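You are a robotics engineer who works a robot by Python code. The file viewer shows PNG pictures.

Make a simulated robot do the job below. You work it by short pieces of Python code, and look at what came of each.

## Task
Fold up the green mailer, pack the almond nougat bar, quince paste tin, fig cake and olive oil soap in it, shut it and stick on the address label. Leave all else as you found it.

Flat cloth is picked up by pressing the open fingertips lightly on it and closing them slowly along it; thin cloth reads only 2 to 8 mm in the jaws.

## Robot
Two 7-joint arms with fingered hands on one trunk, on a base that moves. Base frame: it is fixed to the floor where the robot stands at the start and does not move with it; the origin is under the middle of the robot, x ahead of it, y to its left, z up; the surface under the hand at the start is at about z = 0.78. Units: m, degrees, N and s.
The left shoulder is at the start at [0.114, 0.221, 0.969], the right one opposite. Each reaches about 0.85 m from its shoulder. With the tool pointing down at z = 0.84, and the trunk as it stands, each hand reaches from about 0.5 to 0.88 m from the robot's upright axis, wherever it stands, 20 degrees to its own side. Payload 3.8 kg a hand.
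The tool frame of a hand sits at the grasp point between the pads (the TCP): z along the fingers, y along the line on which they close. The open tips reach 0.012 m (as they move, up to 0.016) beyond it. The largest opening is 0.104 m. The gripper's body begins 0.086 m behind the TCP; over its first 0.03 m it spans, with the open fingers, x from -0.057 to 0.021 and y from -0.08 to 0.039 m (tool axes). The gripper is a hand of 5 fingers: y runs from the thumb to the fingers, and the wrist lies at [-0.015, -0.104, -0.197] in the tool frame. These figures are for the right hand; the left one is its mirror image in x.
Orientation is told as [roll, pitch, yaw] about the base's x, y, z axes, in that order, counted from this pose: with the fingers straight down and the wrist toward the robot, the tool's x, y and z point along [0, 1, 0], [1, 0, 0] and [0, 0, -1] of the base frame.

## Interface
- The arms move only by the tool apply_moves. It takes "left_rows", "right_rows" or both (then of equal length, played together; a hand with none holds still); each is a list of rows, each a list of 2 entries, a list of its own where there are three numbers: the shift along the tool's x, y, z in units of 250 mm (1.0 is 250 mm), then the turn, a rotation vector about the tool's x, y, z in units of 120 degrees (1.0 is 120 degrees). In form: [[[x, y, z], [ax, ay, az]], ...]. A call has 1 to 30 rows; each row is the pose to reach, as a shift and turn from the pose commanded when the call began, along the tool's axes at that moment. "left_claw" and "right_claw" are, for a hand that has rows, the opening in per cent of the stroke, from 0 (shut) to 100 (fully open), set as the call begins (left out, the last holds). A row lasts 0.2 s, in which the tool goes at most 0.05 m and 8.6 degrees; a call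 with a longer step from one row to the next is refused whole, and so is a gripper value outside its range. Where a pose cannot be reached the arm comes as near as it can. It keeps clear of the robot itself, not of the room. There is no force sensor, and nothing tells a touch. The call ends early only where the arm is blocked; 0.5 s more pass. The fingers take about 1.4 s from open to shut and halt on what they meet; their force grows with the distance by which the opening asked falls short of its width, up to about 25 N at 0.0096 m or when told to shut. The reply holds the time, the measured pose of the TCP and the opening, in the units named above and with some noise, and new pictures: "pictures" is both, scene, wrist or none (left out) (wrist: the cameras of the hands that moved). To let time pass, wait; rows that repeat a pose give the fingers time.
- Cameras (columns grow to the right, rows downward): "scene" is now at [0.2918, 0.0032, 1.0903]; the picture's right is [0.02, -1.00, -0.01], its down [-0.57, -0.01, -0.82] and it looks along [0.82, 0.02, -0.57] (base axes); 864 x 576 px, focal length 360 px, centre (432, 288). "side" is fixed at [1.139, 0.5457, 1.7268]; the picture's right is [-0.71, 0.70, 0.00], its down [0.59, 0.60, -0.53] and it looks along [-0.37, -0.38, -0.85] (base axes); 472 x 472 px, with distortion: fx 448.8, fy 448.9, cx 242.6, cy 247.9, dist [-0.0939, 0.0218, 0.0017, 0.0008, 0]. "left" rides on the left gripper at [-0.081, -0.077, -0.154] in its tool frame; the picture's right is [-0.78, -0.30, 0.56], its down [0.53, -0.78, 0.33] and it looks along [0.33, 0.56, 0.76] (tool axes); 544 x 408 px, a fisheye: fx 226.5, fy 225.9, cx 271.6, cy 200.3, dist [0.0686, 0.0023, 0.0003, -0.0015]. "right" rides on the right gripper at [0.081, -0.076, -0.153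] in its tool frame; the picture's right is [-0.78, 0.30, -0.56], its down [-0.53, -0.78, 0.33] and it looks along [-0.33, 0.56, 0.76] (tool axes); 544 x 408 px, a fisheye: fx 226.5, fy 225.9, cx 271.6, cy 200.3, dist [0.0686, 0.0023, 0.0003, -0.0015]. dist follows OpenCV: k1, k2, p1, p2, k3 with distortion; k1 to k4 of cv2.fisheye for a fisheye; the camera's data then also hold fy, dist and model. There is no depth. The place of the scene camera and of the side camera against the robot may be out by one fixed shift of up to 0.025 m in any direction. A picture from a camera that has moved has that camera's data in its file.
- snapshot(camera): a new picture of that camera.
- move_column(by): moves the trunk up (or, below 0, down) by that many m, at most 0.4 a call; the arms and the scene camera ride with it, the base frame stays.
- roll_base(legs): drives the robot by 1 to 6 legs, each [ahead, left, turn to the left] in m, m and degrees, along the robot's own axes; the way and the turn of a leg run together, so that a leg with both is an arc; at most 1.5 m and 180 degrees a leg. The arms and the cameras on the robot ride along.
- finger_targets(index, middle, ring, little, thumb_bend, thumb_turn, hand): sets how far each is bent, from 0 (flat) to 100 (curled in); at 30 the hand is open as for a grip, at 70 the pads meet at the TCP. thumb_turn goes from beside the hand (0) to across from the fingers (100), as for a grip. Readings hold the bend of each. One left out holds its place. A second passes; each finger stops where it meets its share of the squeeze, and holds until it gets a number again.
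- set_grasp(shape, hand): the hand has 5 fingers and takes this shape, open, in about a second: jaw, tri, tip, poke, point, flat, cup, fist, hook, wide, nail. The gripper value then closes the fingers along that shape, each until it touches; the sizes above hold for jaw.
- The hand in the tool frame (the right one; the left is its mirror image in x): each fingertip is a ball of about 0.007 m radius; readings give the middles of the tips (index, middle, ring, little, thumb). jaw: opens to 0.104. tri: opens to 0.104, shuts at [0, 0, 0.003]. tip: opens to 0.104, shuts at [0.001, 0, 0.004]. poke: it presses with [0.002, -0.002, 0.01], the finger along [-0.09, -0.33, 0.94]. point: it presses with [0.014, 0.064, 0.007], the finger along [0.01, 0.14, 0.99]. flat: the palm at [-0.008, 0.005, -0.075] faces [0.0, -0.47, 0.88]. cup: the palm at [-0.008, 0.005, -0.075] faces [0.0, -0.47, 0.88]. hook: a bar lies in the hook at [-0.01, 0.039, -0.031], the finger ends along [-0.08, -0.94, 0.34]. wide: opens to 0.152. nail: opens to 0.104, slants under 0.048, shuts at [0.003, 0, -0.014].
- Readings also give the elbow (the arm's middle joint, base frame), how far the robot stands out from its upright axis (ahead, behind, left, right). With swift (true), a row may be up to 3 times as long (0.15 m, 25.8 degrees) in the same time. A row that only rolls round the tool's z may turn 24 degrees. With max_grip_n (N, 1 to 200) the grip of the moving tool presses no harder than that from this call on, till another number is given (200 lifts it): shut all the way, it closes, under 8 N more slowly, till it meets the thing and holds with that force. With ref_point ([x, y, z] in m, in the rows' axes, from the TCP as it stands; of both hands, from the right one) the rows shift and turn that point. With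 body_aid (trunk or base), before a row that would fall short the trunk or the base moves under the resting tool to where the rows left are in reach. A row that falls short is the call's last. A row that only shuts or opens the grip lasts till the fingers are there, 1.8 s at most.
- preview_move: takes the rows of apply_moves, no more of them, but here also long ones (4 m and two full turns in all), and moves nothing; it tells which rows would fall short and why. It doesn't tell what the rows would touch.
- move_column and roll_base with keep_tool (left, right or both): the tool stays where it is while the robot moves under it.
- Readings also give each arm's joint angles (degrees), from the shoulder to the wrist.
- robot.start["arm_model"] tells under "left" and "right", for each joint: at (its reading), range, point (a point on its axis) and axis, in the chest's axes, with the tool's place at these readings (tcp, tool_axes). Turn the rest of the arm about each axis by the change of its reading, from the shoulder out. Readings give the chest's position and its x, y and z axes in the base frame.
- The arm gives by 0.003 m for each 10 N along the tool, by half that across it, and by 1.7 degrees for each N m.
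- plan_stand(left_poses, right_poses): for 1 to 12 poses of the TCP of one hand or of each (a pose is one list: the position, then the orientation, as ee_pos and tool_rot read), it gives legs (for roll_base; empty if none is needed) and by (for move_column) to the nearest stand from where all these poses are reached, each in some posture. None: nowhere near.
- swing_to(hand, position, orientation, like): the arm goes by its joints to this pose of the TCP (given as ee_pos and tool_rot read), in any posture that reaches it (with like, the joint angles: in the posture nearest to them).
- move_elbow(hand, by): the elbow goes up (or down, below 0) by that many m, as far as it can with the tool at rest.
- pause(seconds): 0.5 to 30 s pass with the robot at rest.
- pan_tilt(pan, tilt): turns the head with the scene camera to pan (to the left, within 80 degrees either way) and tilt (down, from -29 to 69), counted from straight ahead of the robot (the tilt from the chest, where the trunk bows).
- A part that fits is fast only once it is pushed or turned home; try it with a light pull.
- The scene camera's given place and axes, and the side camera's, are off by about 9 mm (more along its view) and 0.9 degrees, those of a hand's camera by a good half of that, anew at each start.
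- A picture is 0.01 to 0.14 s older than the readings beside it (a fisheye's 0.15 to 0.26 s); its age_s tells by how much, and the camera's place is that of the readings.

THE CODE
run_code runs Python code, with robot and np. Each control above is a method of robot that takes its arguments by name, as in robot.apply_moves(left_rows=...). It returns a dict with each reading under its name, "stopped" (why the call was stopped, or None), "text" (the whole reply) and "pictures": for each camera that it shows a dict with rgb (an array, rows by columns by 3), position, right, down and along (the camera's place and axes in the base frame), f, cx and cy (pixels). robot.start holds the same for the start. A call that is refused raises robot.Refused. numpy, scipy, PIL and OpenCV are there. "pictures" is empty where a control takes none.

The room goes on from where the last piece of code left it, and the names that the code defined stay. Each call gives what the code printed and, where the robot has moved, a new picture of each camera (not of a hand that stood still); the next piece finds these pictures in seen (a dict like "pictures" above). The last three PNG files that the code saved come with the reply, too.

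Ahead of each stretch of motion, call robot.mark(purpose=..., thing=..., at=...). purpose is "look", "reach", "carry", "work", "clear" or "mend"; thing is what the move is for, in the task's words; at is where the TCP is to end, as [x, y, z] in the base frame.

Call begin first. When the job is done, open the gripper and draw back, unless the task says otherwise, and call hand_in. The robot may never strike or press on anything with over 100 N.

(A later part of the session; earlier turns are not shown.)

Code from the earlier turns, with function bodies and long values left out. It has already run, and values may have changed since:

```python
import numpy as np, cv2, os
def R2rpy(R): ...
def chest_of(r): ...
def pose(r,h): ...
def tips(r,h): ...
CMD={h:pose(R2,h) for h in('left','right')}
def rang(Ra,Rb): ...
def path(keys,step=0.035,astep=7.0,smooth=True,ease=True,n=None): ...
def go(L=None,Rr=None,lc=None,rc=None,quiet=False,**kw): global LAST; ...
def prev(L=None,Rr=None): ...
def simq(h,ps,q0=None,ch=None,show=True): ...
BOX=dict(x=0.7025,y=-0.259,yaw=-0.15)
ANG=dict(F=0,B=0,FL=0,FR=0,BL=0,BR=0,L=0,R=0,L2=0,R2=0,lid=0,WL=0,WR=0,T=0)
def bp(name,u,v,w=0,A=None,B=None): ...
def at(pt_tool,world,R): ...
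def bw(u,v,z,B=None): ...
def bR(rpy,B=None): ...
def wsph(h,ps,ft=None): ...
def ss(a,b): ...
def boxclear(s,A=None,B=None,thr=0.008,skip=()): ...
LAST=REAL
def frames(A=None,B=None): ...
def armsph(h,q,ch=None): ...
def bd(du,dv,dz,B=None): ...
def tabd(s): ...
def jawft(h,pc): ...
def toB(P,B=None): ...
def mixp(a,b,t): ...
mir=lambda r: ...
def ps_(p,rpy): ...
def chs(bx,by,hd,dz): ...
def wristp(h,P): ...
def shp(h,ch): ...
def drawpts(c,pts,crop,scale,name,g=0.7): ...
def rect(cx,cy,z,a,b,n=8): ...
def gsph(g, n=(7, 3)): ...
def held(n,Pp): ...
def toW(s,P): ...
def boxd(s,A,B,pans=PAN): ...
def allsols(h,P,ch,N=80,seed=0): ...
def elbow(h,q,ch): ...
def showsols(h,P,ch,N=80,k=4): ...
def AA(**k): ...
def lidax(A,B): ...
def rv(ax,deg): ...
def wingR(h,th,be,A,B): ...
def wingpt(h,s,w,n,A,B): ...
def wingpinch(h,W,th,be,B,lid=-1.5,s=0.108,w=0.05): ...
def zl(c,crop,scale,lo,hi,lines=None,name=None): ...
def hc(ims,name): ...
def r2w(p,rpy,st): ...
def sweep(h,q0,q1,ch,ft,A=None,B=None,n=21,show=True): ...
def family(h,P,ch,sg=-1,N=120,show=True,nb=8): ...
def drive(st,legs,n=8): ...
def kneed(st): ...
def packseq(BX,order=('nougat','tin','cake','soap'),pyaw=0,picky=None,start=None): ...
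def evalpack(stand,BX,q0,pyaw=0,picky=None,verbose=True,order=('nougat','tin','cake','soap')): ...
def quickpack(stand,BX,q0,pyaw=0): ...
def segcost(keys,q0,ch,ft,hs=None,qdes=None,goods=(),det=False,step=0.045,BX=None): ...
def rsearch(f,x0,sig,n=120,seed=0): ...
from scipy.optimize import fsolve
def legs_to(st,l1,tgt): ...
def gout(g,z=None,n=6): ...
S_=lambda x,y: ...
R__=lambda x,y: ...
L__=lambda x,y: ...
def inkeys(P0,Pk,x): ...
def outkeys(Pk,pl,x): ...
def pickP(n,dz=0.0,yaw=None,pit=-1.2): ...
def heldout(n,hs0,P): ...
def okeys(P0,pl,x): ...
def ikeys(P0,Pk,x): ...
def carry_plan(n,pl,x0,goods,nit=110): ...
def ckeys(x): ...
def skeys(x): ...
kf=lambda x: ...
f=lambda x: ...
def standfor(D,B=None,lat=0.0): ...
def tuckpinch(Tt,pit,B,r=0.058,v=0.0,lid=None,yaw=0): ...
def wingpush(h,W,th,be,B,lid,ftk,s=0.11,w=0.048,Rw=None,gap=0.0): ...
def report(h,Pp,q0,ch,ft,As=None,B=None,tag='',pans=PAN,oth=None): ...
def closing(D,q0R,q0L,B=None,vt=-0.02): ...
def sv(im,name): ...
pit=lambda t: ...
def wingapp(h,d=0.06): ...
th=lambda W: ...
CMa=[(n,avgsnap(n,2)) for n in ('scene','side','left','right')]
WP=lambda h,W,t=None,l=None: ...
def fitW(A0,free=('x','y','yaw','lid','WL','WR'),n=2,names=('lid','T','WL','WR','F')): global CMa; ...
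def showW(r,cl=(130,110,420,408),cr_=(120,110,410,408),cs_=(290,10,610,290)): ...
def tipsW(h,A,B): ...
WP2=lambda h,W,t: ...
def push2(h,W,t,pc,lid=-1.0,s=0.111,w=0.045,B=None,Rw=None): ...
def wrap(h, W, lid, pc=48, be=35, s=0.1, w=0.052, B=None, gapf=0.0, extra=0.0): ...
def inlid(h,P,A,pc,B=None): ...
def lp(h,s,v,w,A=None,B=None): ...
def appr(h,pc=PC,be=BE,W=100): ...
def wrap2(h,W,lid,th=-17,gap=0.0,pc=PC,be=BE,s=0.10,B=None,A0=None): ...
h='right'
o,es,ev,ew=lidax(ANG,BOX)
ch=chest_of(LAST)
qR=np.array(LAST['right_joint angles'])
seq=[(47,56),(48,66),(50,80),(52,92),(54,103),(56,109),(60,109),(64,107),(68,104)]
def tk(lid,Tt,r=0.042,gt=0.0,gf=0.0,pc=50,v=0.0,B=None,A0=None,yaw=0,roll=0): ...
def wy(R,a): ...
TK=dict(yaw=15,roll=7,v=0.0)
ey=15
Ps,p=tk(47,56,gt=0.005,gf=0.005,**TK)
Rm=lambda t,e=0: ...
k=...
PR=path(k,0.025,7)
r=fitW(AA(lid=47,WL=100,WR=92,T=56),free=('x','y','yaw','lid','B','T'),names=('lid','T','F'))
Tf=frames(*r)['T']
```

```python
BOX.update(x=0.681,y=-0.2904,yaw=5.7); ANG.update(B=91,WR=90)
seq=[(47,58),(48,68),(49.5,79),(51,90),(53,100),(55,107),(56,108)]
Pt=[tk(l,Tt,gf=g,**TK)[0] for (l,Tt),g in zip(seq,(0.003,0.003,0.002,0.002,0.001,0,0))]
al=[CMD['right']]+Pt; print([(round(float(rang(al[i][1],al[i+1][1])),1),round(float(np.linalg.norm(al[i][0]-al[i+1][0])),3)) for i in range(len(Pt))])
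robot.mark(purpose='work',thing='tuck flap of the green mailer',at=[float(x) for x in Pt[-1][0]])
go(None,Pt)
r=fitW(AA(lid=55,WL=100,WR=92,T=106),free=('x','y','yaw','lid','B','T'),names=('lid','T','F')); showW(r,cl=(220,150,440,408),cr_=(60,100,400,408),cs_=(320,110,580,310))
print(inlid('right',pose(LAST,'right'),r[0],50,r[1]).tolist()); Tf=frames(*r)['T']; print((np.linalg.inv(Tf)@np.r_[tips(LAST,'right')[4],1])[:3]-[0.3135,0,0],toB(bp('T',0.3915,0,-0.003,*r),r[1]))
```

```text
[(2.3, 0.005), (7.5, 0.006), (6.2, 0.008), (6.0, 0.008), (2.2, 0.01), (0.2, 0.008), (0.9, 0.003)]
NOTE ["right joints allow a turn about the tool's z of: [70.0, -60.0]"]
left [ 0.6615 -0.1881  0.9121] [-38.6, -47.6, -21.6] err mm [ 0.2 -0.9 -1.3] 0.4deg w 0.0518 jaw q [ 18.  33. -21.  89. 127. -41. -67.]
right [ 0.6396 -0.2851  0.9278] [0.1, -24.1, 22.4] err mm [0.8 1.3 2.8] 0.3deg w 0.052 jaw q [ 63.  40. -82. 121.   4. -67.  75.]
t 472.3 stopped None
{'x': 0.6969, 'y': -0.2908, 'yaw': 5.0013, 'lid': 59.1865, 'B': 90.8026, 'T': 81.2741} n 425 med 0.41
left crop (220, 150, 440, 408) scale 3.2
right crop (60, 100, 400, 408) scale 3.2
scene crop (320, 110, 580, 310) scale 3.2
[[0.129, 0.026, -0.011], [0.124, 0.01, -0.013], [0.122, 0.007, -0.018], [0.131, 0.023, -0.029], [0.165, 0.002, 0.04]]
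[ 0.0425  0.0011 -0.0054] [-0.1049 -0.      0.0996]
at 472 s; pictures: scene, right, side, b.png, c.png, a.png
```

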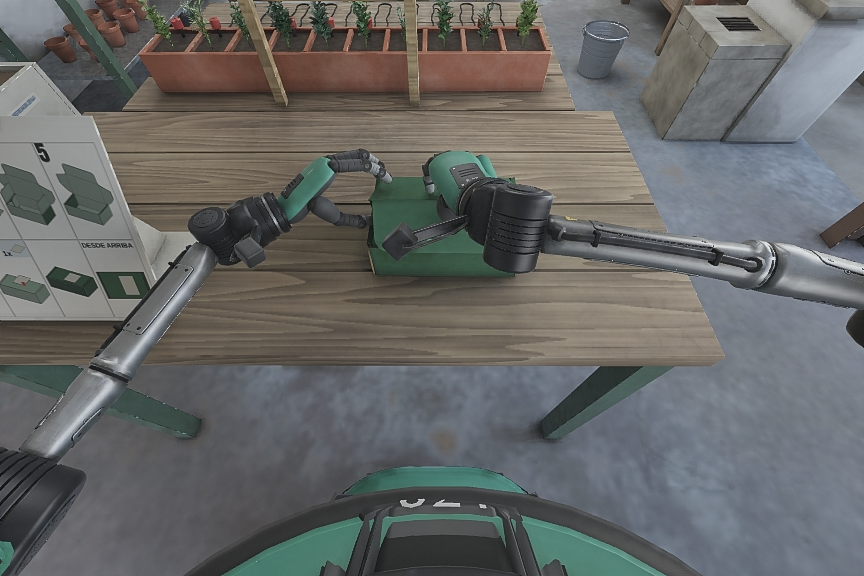

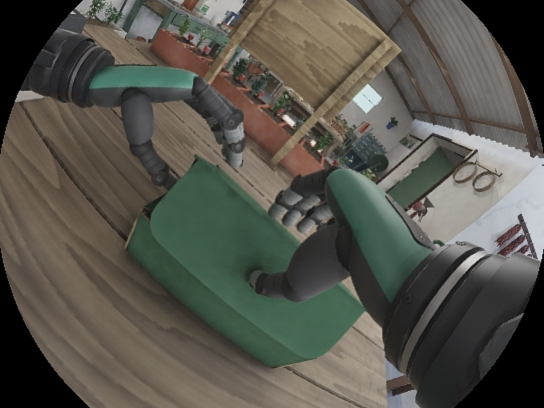

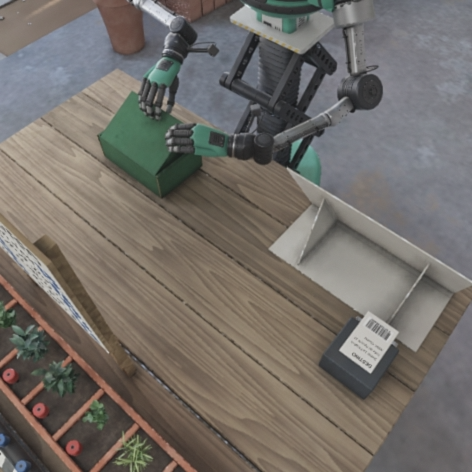

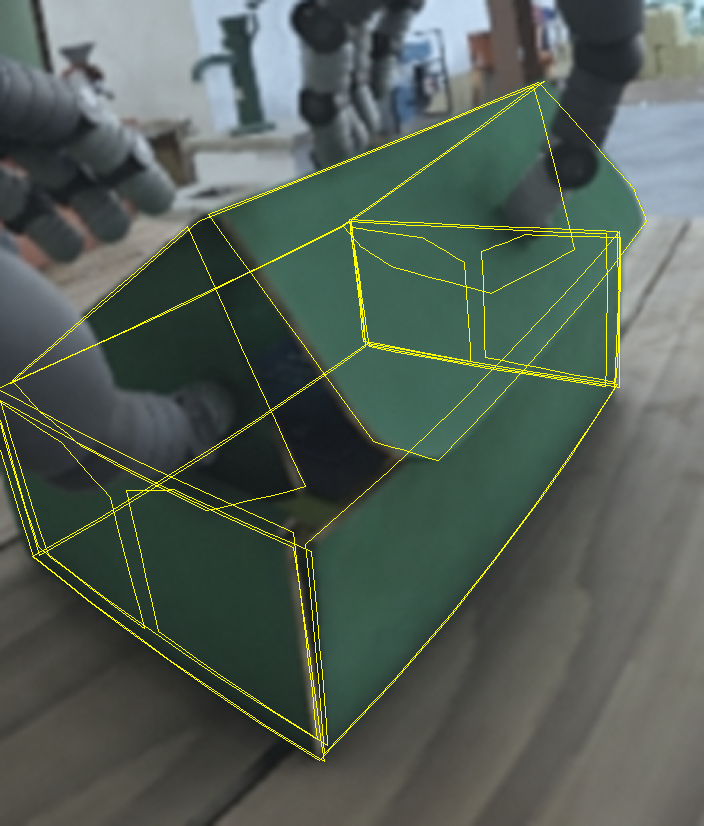

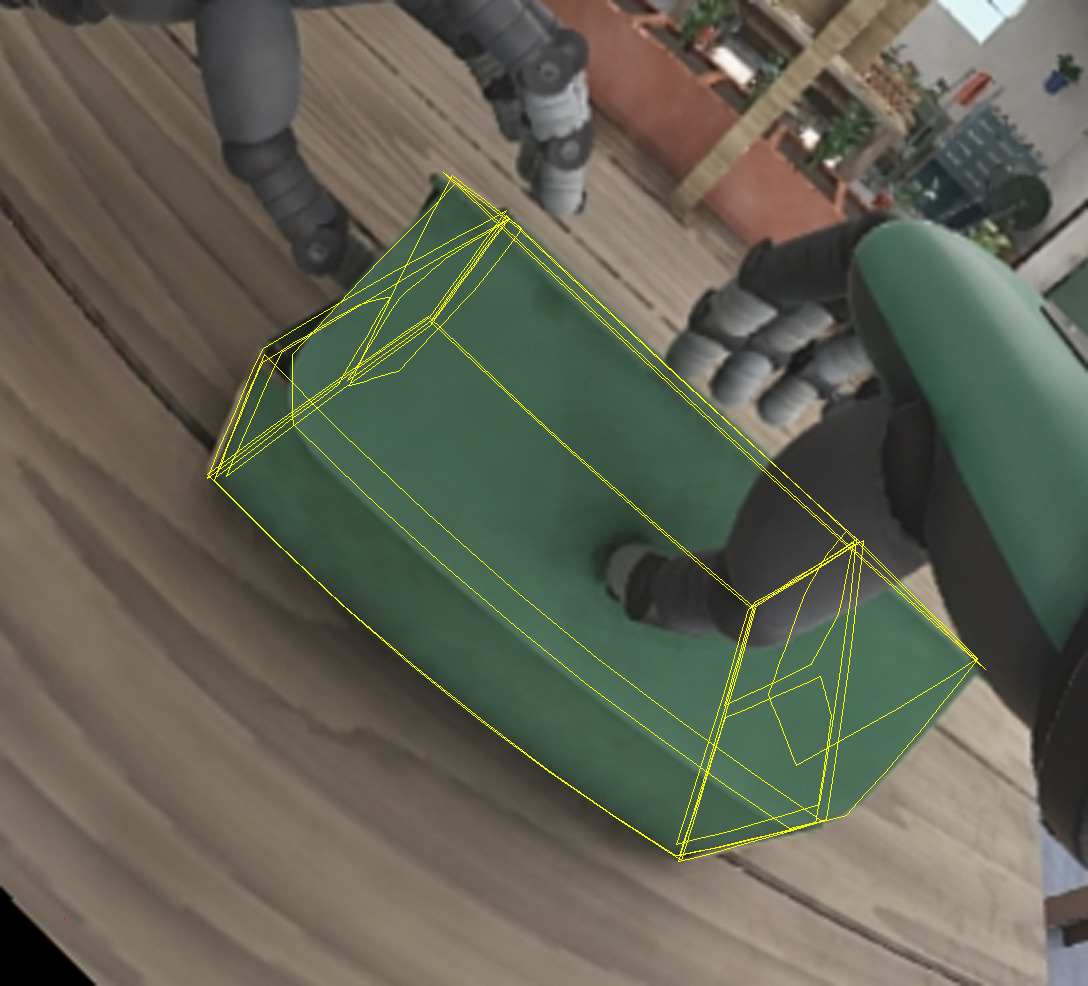

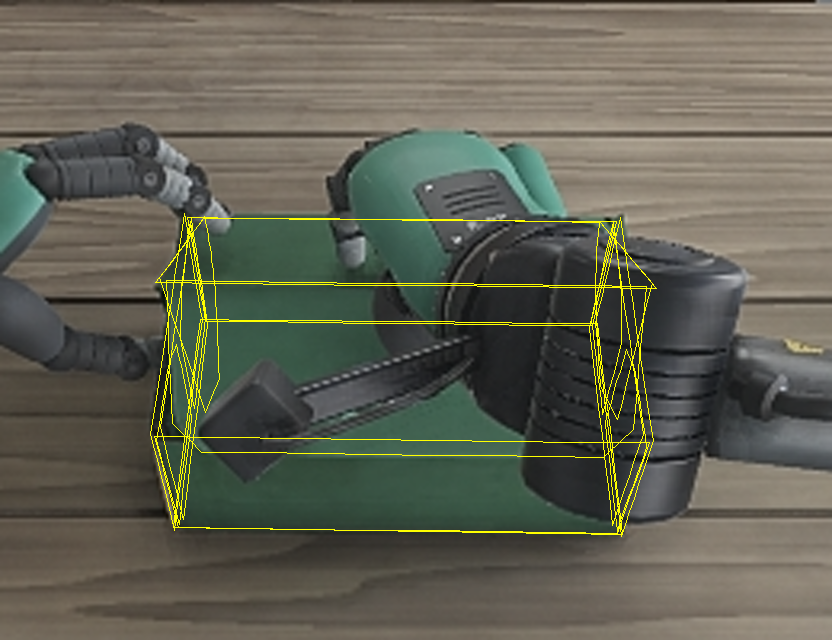

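```python
r=fitW(AA(lid=59,WL=100,WR=92,T=83),free=('x','y','yaw','lid','B','T'),names=('lid','T','F','L','R'),n=3)
BOX.update(r[1]); ANG.update(r[0]); ch=chest_of(LAST); qL=np.array(LAST['left_joint angles']); h='left'
sr=np.vstack([wsph('right',CMD['right']),armsph('right',np.array(LAST['right_joint angles']),ch)])
def stop(th,be,v=0.025,z=0.057,gap=0.002,pc=10):
    return at(jawft('left',pc)[4],bw(0.0895+gap,v,z),wingR('left',th,be,AA(lid=0,B=90),BOX))
for th in(-10,-20,-30):
  for be in(30,45):
    P=stop(th,be); s=wsph('left',P,jawft('left',10)); q=simq('left',path([CMD['left'],P]),qL,ch,show=False)[-1]
    print(th,be,R2rpy(P[1]).round(),toB(P[0]).round(3),boxclear(s,ANG,BOX,thr=0.008),'tab %.3f'%tabd(s).min(),'other %.3f'%ss(s,sr)[0],q.round(),'rot %.0f'%rang(P[1],CMD['left'][1]))
```

```text
{'x': 0.697, 'y': -0.291, 'yaw': 4.9828, 'lid': 58.367, 'B': 91.5071, 'T': 82.1939} n 567 med 0.46
-10 30 [-60.   0.  -5.] [0.105 0.025 0.058] ['B:thumb- 3', 'lid:thumb- 3', 'L:palm- 4'] tab 0.023 other 0.108 [ 61.   7. -48.  22. 120. -47. -24.] rot 51
-10 45 [-45.   0.  -5.] [0.105 0.025 0.059] ['B:thumb- 4', 'lid:thumb- 4'] tab 0.033 other 0.078 [ 62.  16. -63.  43. 103. -36.  -0.] rot 50
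-20 30 [-60.   0. -15.] [0.105 0.023 0.058] ['B:thumb- 5'] tab 0.023 other 0.126 [ 68.  -1. -44.   3. 118. -61. -35.] rot 51
-20 45 [-45.   0. -15.] [0.105 0.022 0.059] ['B:thumb- 5'] tab 0.033 other 0.091 [ 70.   1. -54.  11. 111. -52. -28.] rot 48
-30 30 [-60.   0. -25.] [0.104 0.021 0.058] ['B:thumb- 5'] tab 0.023 other 0.136 [ 69.  -1. -46.   3. 117. -69. -37.] rot 53
-30 45 [-45.   0. -25.] [0.104 0.02  0.059] ['B:thumb- 5'] tab 0.033 other 0.104 [ 71.  -1. -52.   7. 110. -61. -36.] rot 48
at 472 s; pictures: none, as the robot has not moved
```

```python
o,es,ev,ew=lidax(ANG,BOX); Pe=stop(-9,46,v=0.032,z=0.058,gap=0.001); Rm=lambda t:mixp(CMD[h],Pe,t)[1]
print(toB(CMD[h][0]).round(3),toB(tips(LAST,'left')).round(3))
k=[CMD[h],(CMD[h][0]+ev*0.02-ew*0.012,Rm(0.12)),(bw(0.04,0.128,0.135),Rm(0.5)),(bw(0.110,0.092,0.105),Rm(0.85)),(Pe[0]+bd(0.012,0.012,0.010),Rm(0.98)),Pe]
PL=path(k,0.028,7); ftf=lambda i:jawft('left',max(10,50-12*(i+0.3)))
Q=report(h,PL,qL,ch,ftf); print(Q.round().astype(int)[::2])
print([(round(float(d),3),n) for d,n in[boxd(wsph(h,P,ftf(i)),ANG,BOX) for i,P in enumerate(PL)]]); print(min(ss(wsph(h,P,ftf(i)),sr)[0] for i,P in enumerate(PL)))
r=prev(PL,None)
```

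```text
[-0.027  0.106  0.131] [[-0.01   0.089  0.155]
 [ 0.003  0.098  0.148]
 [ 0.015  0.109  0.144]
 [ 0.024  0.125  0.145]
 [-0.047  0.114  0.103]]
           l n11 err 0.000 jm  38(j5) q6min 33 dq 11 box 0.003 B card 0.09 [ 61  18 -63  47  99 -35   4] [ 0.39 -0.02  1.05]
[[ 19  37 -22  90 126 -39 -59]
 [ 28  42 -31  88 121 -34 -42]
 [ 45  40 -45  76 112 -34 -21]
 [ 59  28 -55  56 105 -38  -8]
 [ 62  20 -59  46 102 -38  -3]
 [ 61  18 -63  47  99 -35   4]]
[(0.015, 'WL'), (0.016, 'WL'), (0.013, 'WL'), (0.012, 'lid'), (0.015, 'lid'), (0.018, 'lid'), (0.019, 'lid'), (0.016, 'lid'), (0.016, 'lid'), (0.015, 'lid'), (0.003, 'B')]
0.07354408301911868
every row is in reach
left fingertips at the last pose, as now bent (base frame): [[0.83, -0.26, 0.843], [0.831, -0.248, 0.831], [0.833, -0.233, 0.823], [0.835, -0.214, 0.821], [0.763, -0.25, 0.84]]
at 472 s; pictures: scene, side
```

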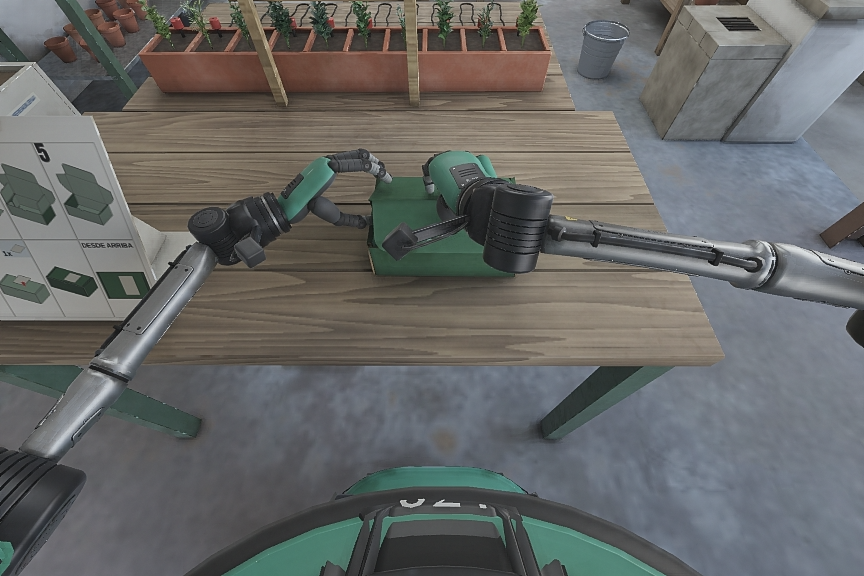

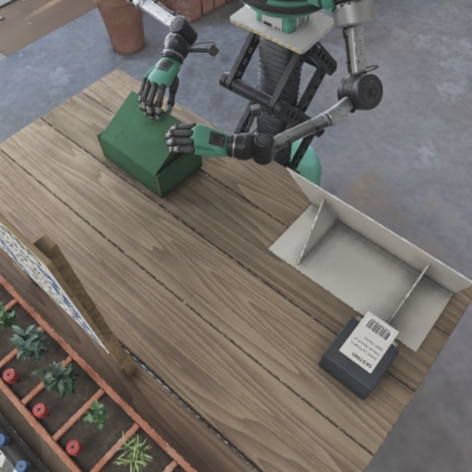

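```python
robot.mark(purpose='reach',thing='back wall of the green mailer (to steady it)',at=[float(x) for x in PL[-1][0]])
go(PL,None,lc=10)
ANG.update(WL=90,WR=90)
r=fitW(ANG,free=('x','y','yaw','lid','B','T'),names=('lid','T','F','L','R','B')); showW(r,cl=(200,120,520,408),cr_=(60,100,400,408),cs_=(320,110,580,310))
print(toB(tips(LAST,'left'),r[1]).round(3)[4]);print(inlid('right',pose(LAST,'right'),r[0],50,r[1]).tolist()); Tf=frames(*r)['T']; print((np.linalg.inv(Tf)@np.r_[tips(LAST,'right')[4],1])[:3]-[0.3135,0,0],toB(bp('T',0.3915,0,-0.003,*r),r[1]))
```

```text
NOTE ["left joints allow a turn about the tool's z of: [20.0, -70.0]"]
left [ 0.7995 -0.2479  0.845 ] [-44.2, 0.2, -4.0] err mm [1.9 2.3 2.9] 0.3deg w 0.0093 jaw q [ 61.  17. -59.  45.  96. -37.   3.]
right [ 0.64   -0.2853  0.9274] [0.1, -24.0, 22.3] err mm [1.2 1.1 2.4] 0.3deg w 0.0536 jaw q [ 62.  40. -82. 121.   4. -66.  75.]
t 475.0 stopped None
{'x': 0.6943, 'y': -0.2921, 'yaw': 5.9895, 'lid': 63.3068, 'B': 87.8058, 'T': 77.5639} n 533 med 0.62
left crop (200, 120, 520, 408) scale 3.2
right crop (60, 100, 400, 408) scale 3.2
scene crop (320, 110, 580, 310) scale 3.2
[0.1   0.033 0.062]
[[0.129, 0.027, -0.012], [0.124, 0.011, -0.014], [0.123, 0.005, -0.02], [0.131, 0.022, -0.031], [0.167, 0.004, 0.038]]
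[ 0.0426  0.0022 -0.0071] [-0.1047 -0.      0.0993]
at 475 s; pictures: scene, left, side, b.png, c.png, a.png
```

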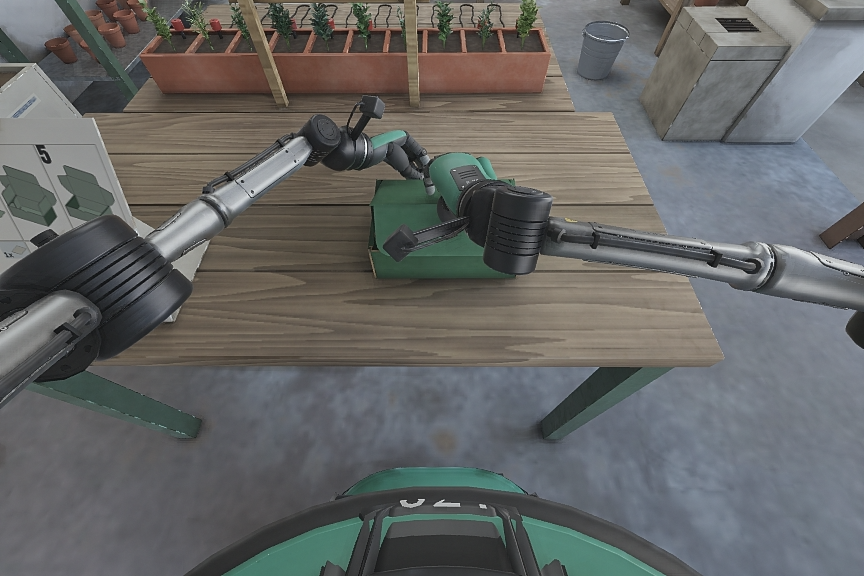

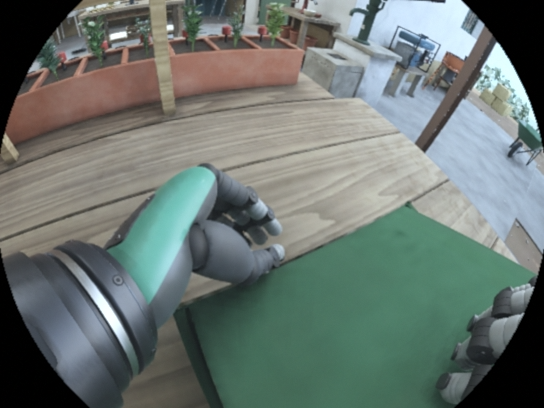

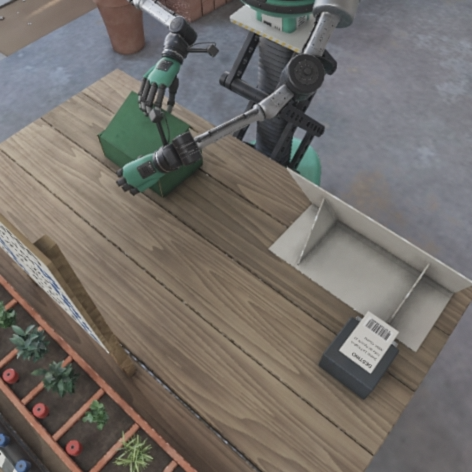

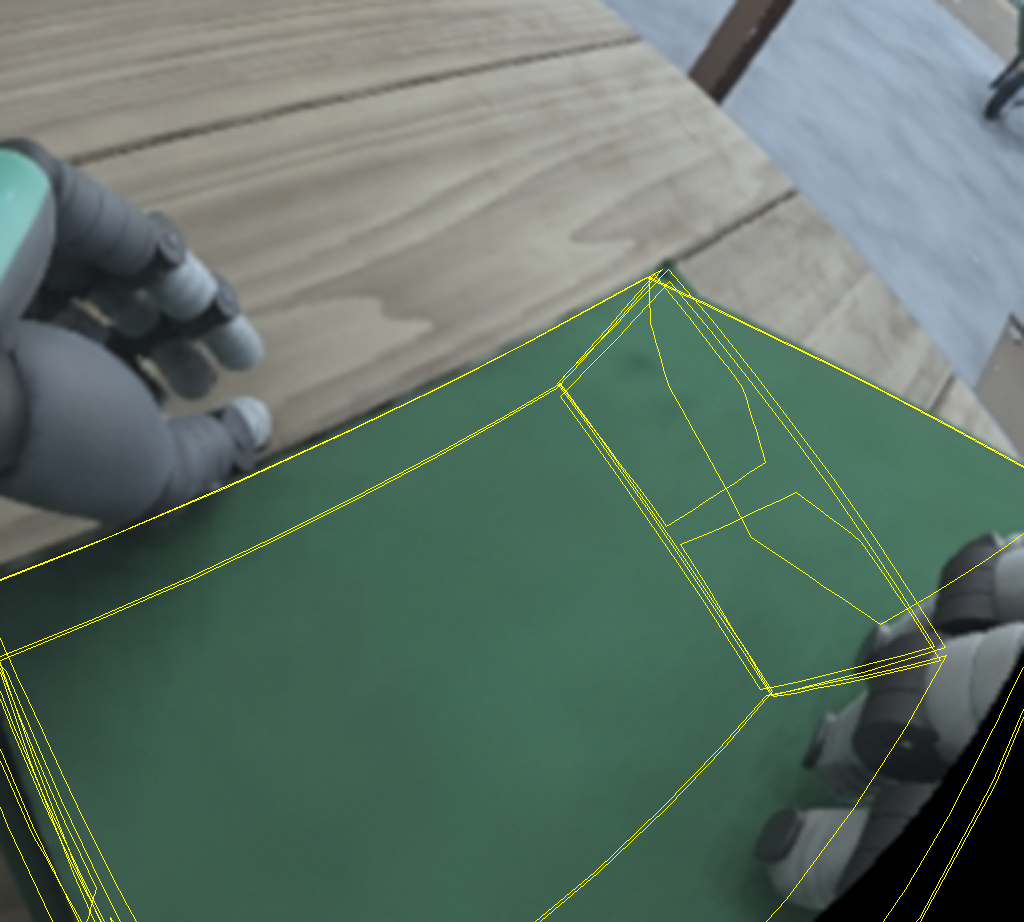

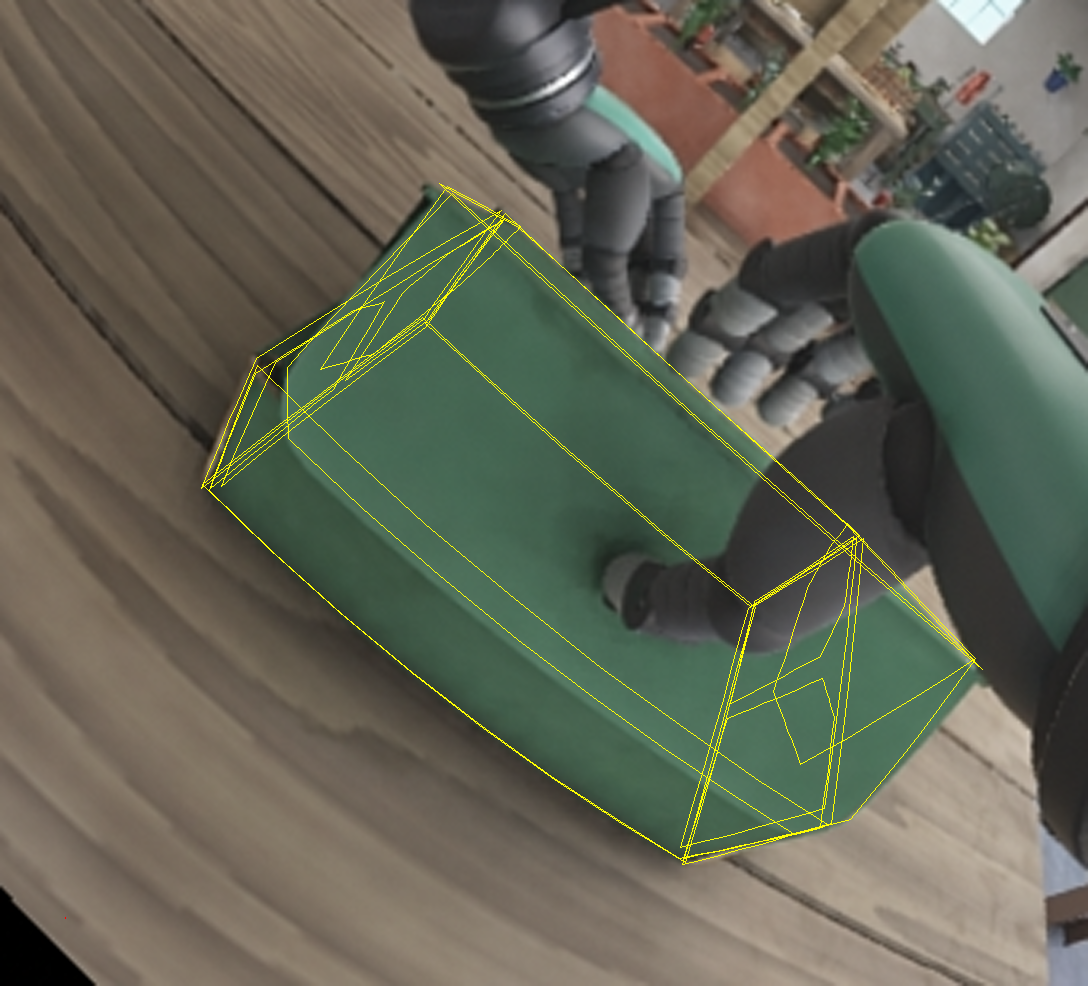

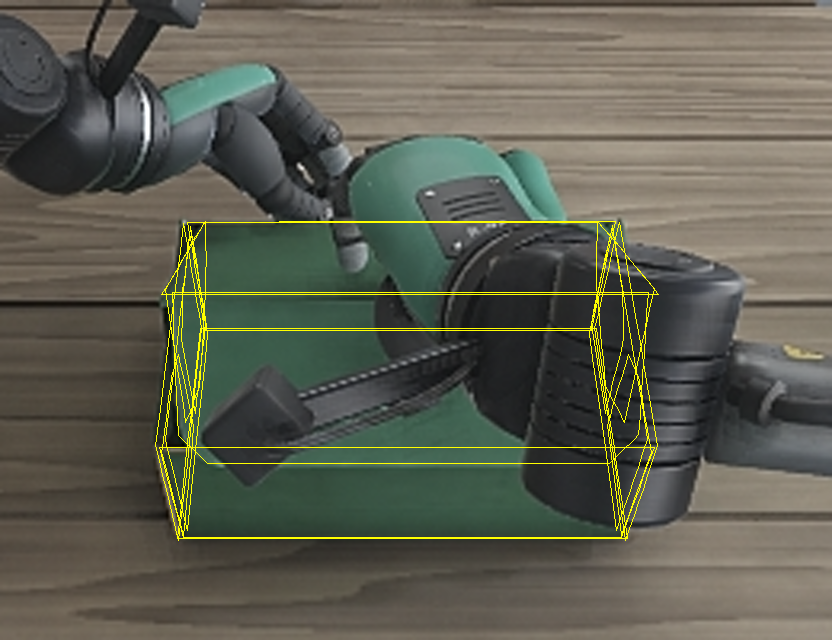

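```python
rs=[robot.snapshot(camera='side') for _ in range(8)]
print([k for k in rs[0].keys()])
for h in('left','right'):
    if h+'_ee_pos' in rs[0]:
        print(h,((np.mean([x[h+'_ee_pos'] for x in rs],0)-CMD[h][0])*1000).round(1),np.mean([x[h+'_fingertips'] for x in rs],0).round(4).tolist())
print(jawft('left',10).round(4).tolist(),jawft('right',50).round(4).tolist())
sv(zl(CMa[1][1],(80,60,230,210),6,10,200),'a.png'); sv(zl(CMa[3][1],(110,120,400,390),3.5,10,170),'b.png'); sv(zl(CMa[2][1],(150,160,330,408),4,10,170),'c.png')
```

```text
['stopped', 'text', 'taken', 'pictures']
[[-0.006, 0.0121, 0.0038], [0.011, 0.0122, 0.004], [0.027, 0.0132, 0.0], [0.0421, 0.0147, -0.0127], [0.0, -0.0131, 0.0029]] [[0.006, 0.0327, 0.0033], [-0.0108, 0.033, 0.0039], [-0.0276, 0.0335, -0.0001], [-0.0425, 0.0334, -0.0154], [0.0004, -0.0338, 0.002]]
at 475 s; pictures: a.png, b.png, c.png
```

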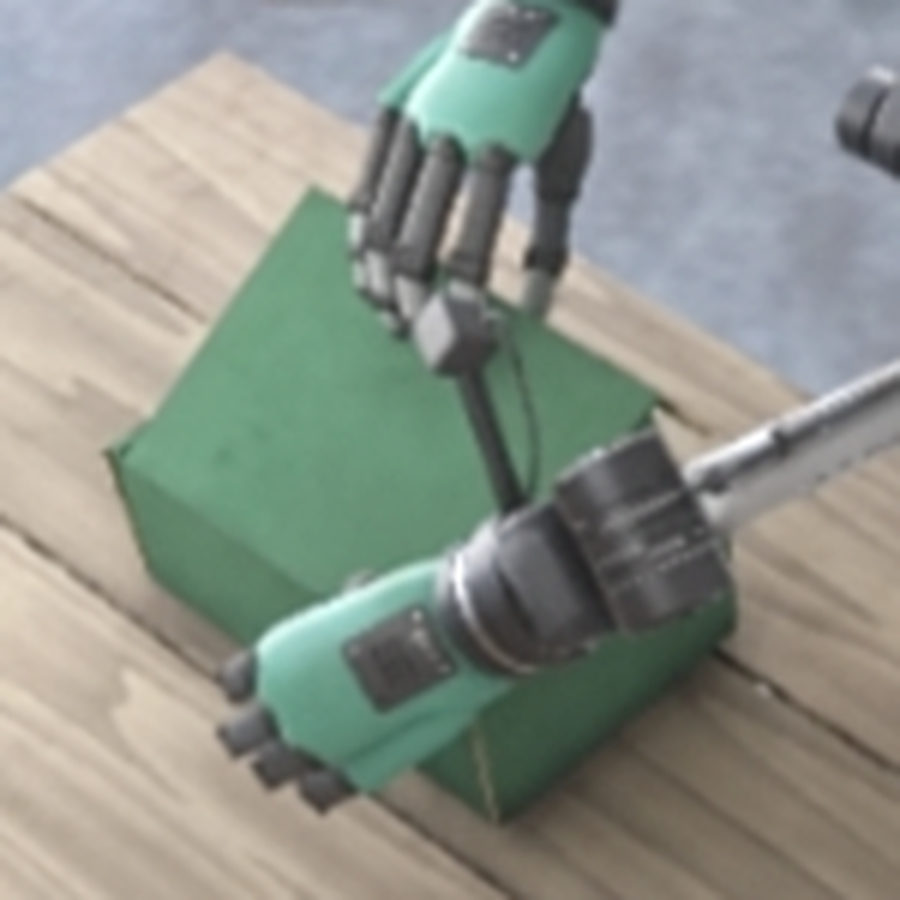

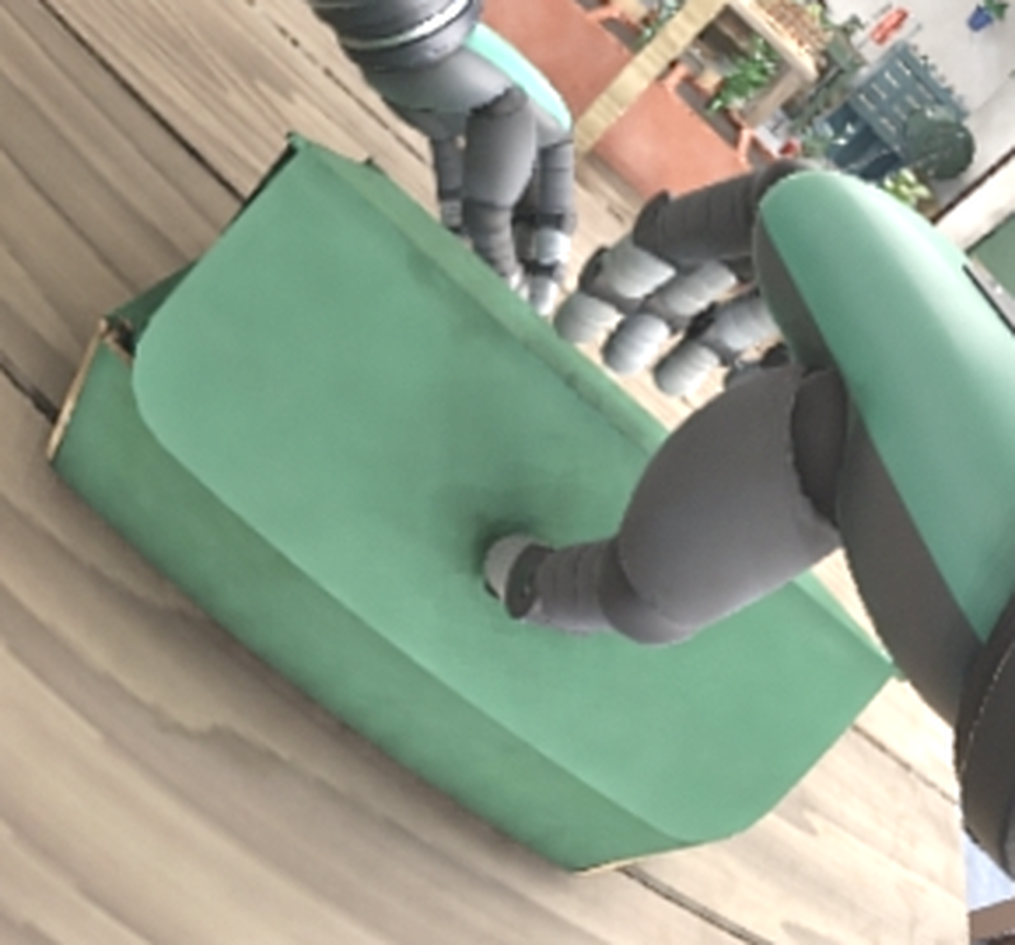

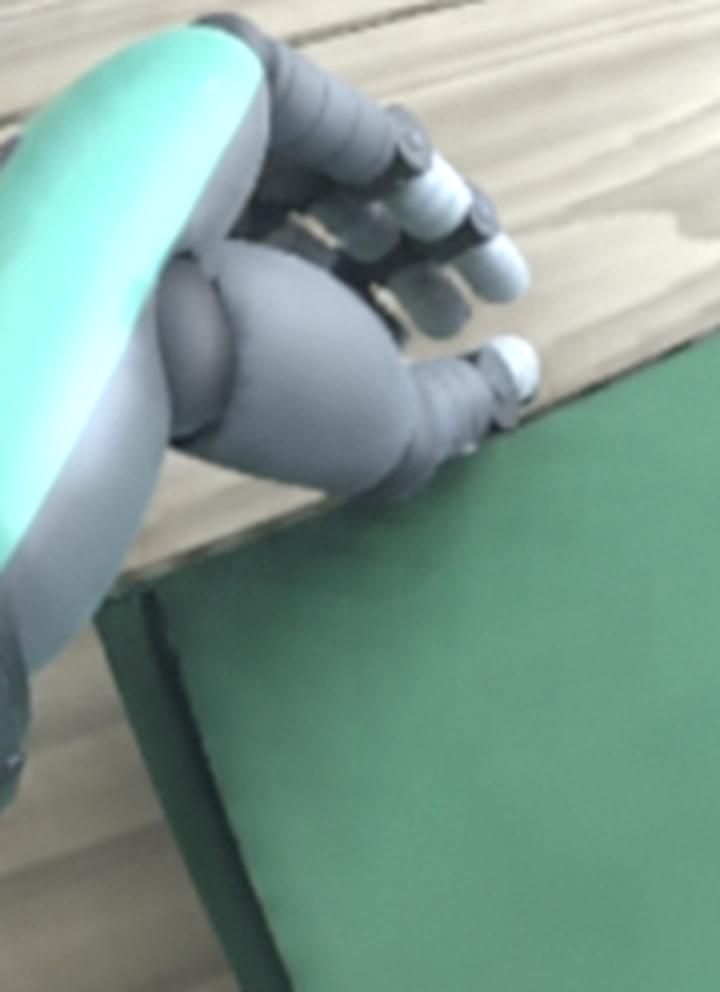

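```python
BOX.update(x=0.6945,y=-0.2918,yaw=5.8); ANG.update(B=90,lid=60,T=81)
Pe,p=tk(55,107,gt=-0.001,gf=0.002,**TK); print(toB(CMD['right'][0]).round(3),toB(Pe[0]).round(3),p,rang(Pe[1],CMD['right'][1]))
Pt=path([CMD['right'],Pe],0.005,5,n=4,ease=False)
robot.mark(purpose='work',thing='tuck flap of the green mailer',at=[float(x) for x in Pt[-1][0]])
go(None,Pt)
r=fitW(AA(lid=57,T=102),free=('x','y','yaw','lid','T'),names=('lid','T','F','L','R','B')); showW(r,cl=(200,120,520,408),cr_=(60,100,400,408),cs_=(320,110,580,310))
sv(zl(CMa[3][1],(110,120,400,390),3.5,10,170),'b.png')
print(toB(tips(LAST,'left'),r[1]).round(3)[4]);print(inlid('right',pose(LAST,'right'),r[0],50,r[1]).tolist()); Tf=frames(*r)['T']; print((np.linalg.inv(Tf)@np.r_[tips(LAST,'right')[4],1])[:3]-[0.3135,0,0],toB(bp('T',0.3915,0,-0.003,*r),r[1]))
```

```text
[-0.055  0.011  0.143] [-0.039  0.008  0.149] 26.31802916410946 1.1478622950754538
NOTE ["right joints allow a turn about the tool's z of: [90.0, -60.0]"]
left [ 0.7992 -0.2484  0.8448] [-44.1, 0.4, -4.1] err mm [1.6 1.8 2.7] 0.4deg w 0.0123 jaw q [ 61.  16. -59.  45.  97. -37.   3.]
right [ 0.6535 -0.288   0.9316] [-0.3, -24.9, 22.5] err mm [-1.9 -0.4  0.8] 0.5deg w 0.0521 jaw q [ 63.  40. -81. 119.   5. -65.  74.]
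t 476.6 stopped None
{'x': 0.6928, 'y': -0.2926, 'yaw': 7.1777, 'lid': 55.8512, 'T': 104.3794} n 578 med 0.89
left crop (200, 120, 520, 408) scale 3.2
right crop (60, 100, 400, 408) scale 3.2
scene crop (320, 110, 580, 310) scale 3.2
[0.097 0.032 0.061]
[[0.117, 0.023, -0.014], [0.113, 0.007, -0.017], [0.113, 0.009, -0.022], [0.122, 0.025, -0.032], [0.15, 0.002, 0.04]]
[ 0.0398  0.0021 -0.0077] [-0.076  -0.      0.0954]
at 477 s; pictures: scene, right, left, side, c.png, a.png, b.png
```

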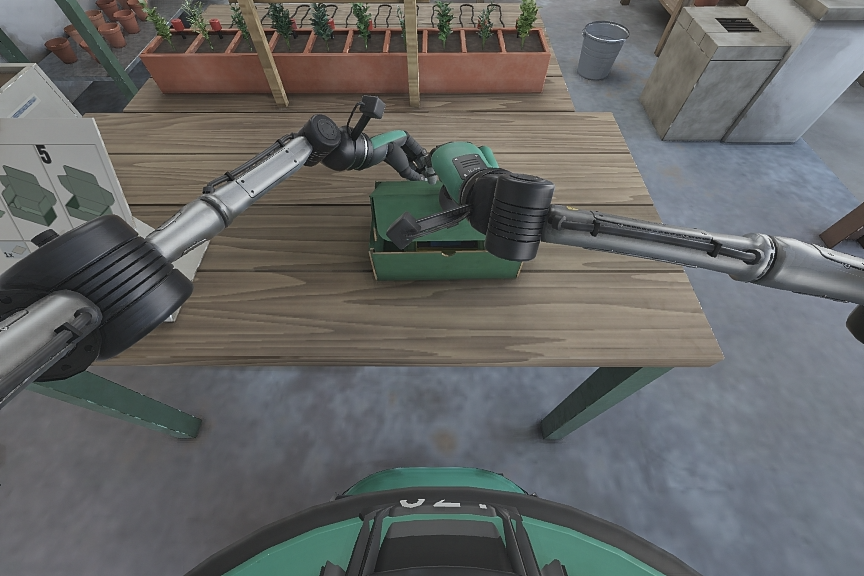

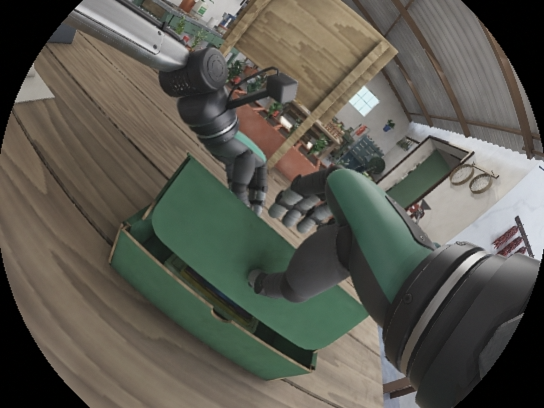

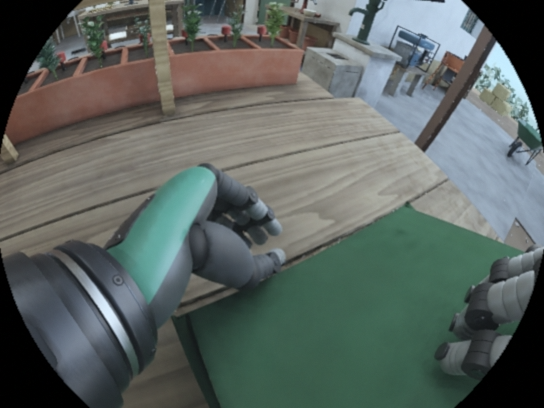

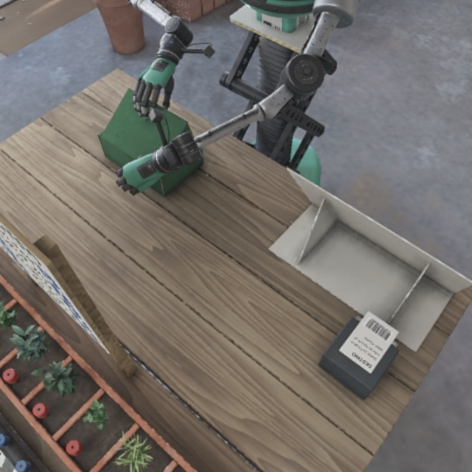

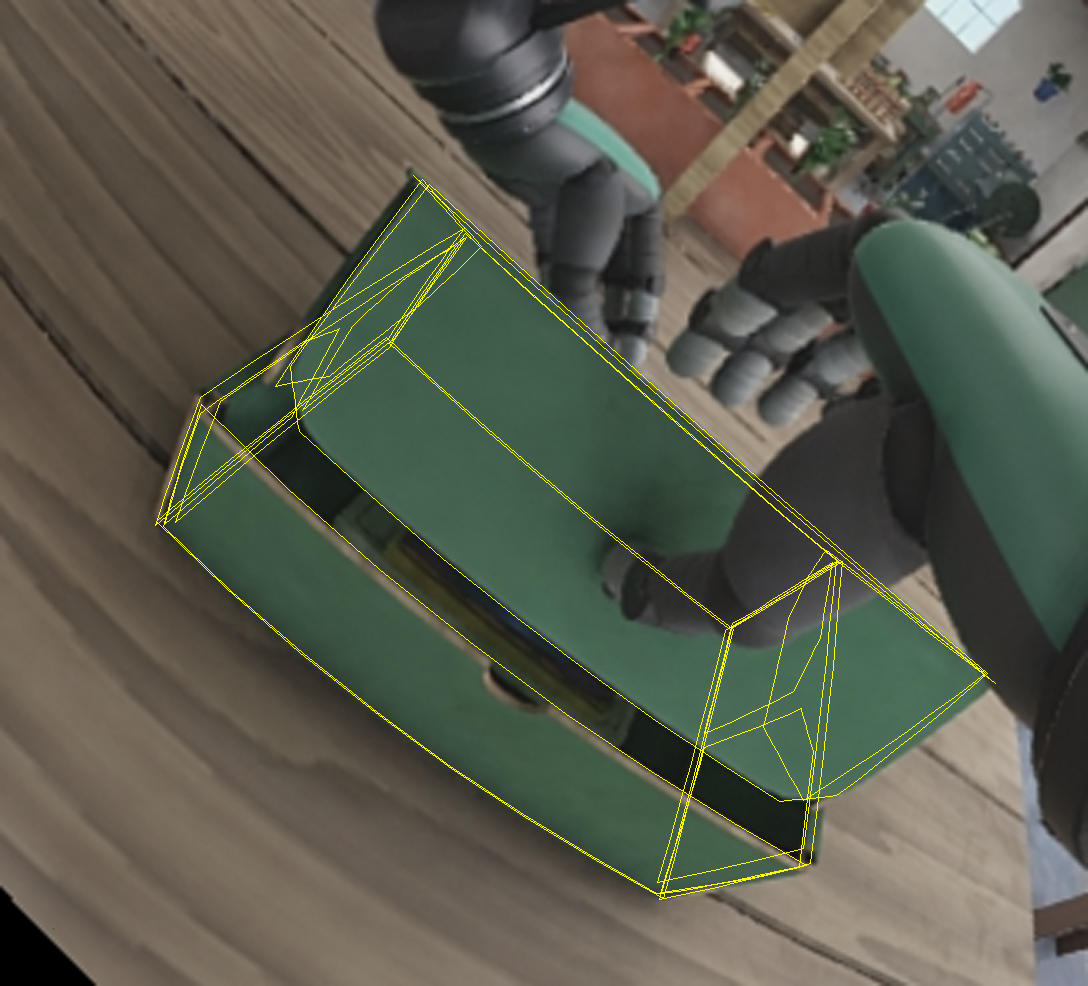

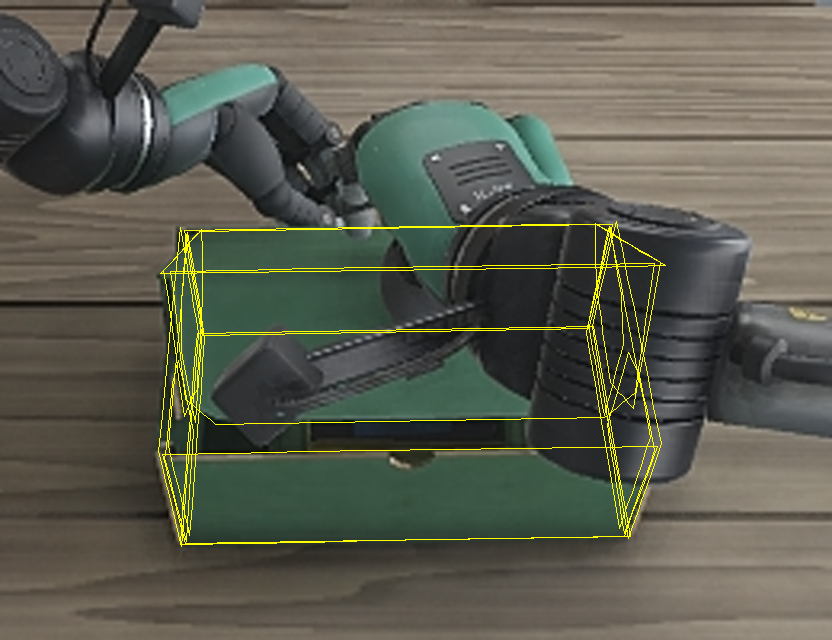

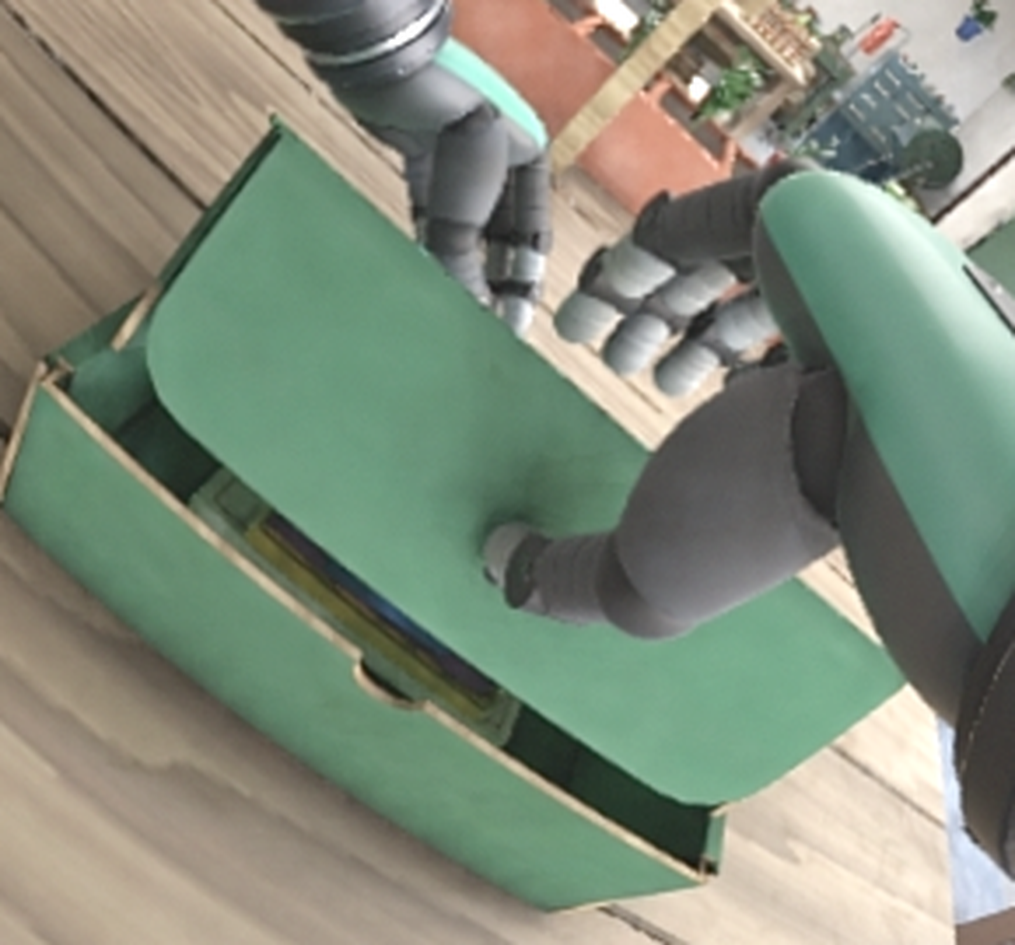

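```python
BOX.update(r[1]); ANG.update(r[0]); o,es,ev,ew=lidax(ANG,BOX)
def about(P,o,ax,a): R=rv(ax,a); return (o+R@(P[0]-o),R@P[1])
Pt=[about(CMD['right'],o,-ev,a) for a in(3,6.5,10,13)]
print([toB(P[0]+P[1]@jawft('right',50)[4]).round(3) for P in Pt])
assert Pt[-1][0][2]<CMD['right'][0][2]
robot.mark(purpose='work',thing='lid and tuck flap of the green mailer',at=[float(x) for x in Pt[-1][0]])
go(None,Pt)
r=fitW(AA(lid=67,T=104),free=('x','y','yaw','lid'),names=('lid','F','L','R','B')); showW(r,cl=(200,120,520,408),cr_=(60,100,400,408),cs_=(320,110,580,310))
sv(zl(CMa[3][1],(110,120,400,390),3.5,10,170),'b.png')
print(toB(tips(LAST,'left'),r[1]).round(3)[4]);print(inlid('right',pose(LAST,'right'),r[0],50,r[1]).tolist()); Tf=frames(*r)['T']; print((np.linalg.inv(Tf)@np.r_[tips(LAST,'right')[4],1])[:3]-[0.3135,0,0],toB(bp('T',0.3915,0,-0.003,*r),r[1]))
```

```text
[array([-0.068,  0.002,  0.125]), array([-0.07 ,  0.002,  0.116]), array([-0.072,  0.002,  0.107]), array([-0.073,  0.002,  0.099])]
NOTE ["right joints allow a turn about the tool's z of: [120.0, -100.0]"]
left [ 0.7991 -0.2492  0.8433] [-44.2, 0.3, -4.1] err mm [1.5 1.  1.2] 0.4deg w 0.0099 jaw q [ 61.  17. -59.  46.  96. -37.   4.]
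right [ 0.642  -0.2878  0.9054] [-4.5, -37.6, 24.6] err mm [-1.5  1.3  2.2] 0.3deg w 0.0508 jaw q [ 55.  40. -87. 118. -23. -64.  85.]
t 478.0 stopped None
{'x': 0.6934, 'y': -0.2923, 'yaw': 7.1109, 'lid': 64.4034} n 459 med 0.62
left crop (200, 120, 520, 408) scale 3.2
right crop (60, 100, 400, 408) scale 3.2
scene crop (320, 110, 580, 310) scale 3.2
[0.096 0.03  0.058]
[[0.119, 0.025, -0.007], [0.115, 0.009, -0.01], [0.115, 0.008, -0.015], [0.125, 0.024, -0.024], [0.147, 0.003, 0.05]]
[ 0.0487  0.0031 -0.005 ] [-0.0767  0.      0.0724]
at 478 s; pictures: scene, right, side, c.png, a.png, b.png
```

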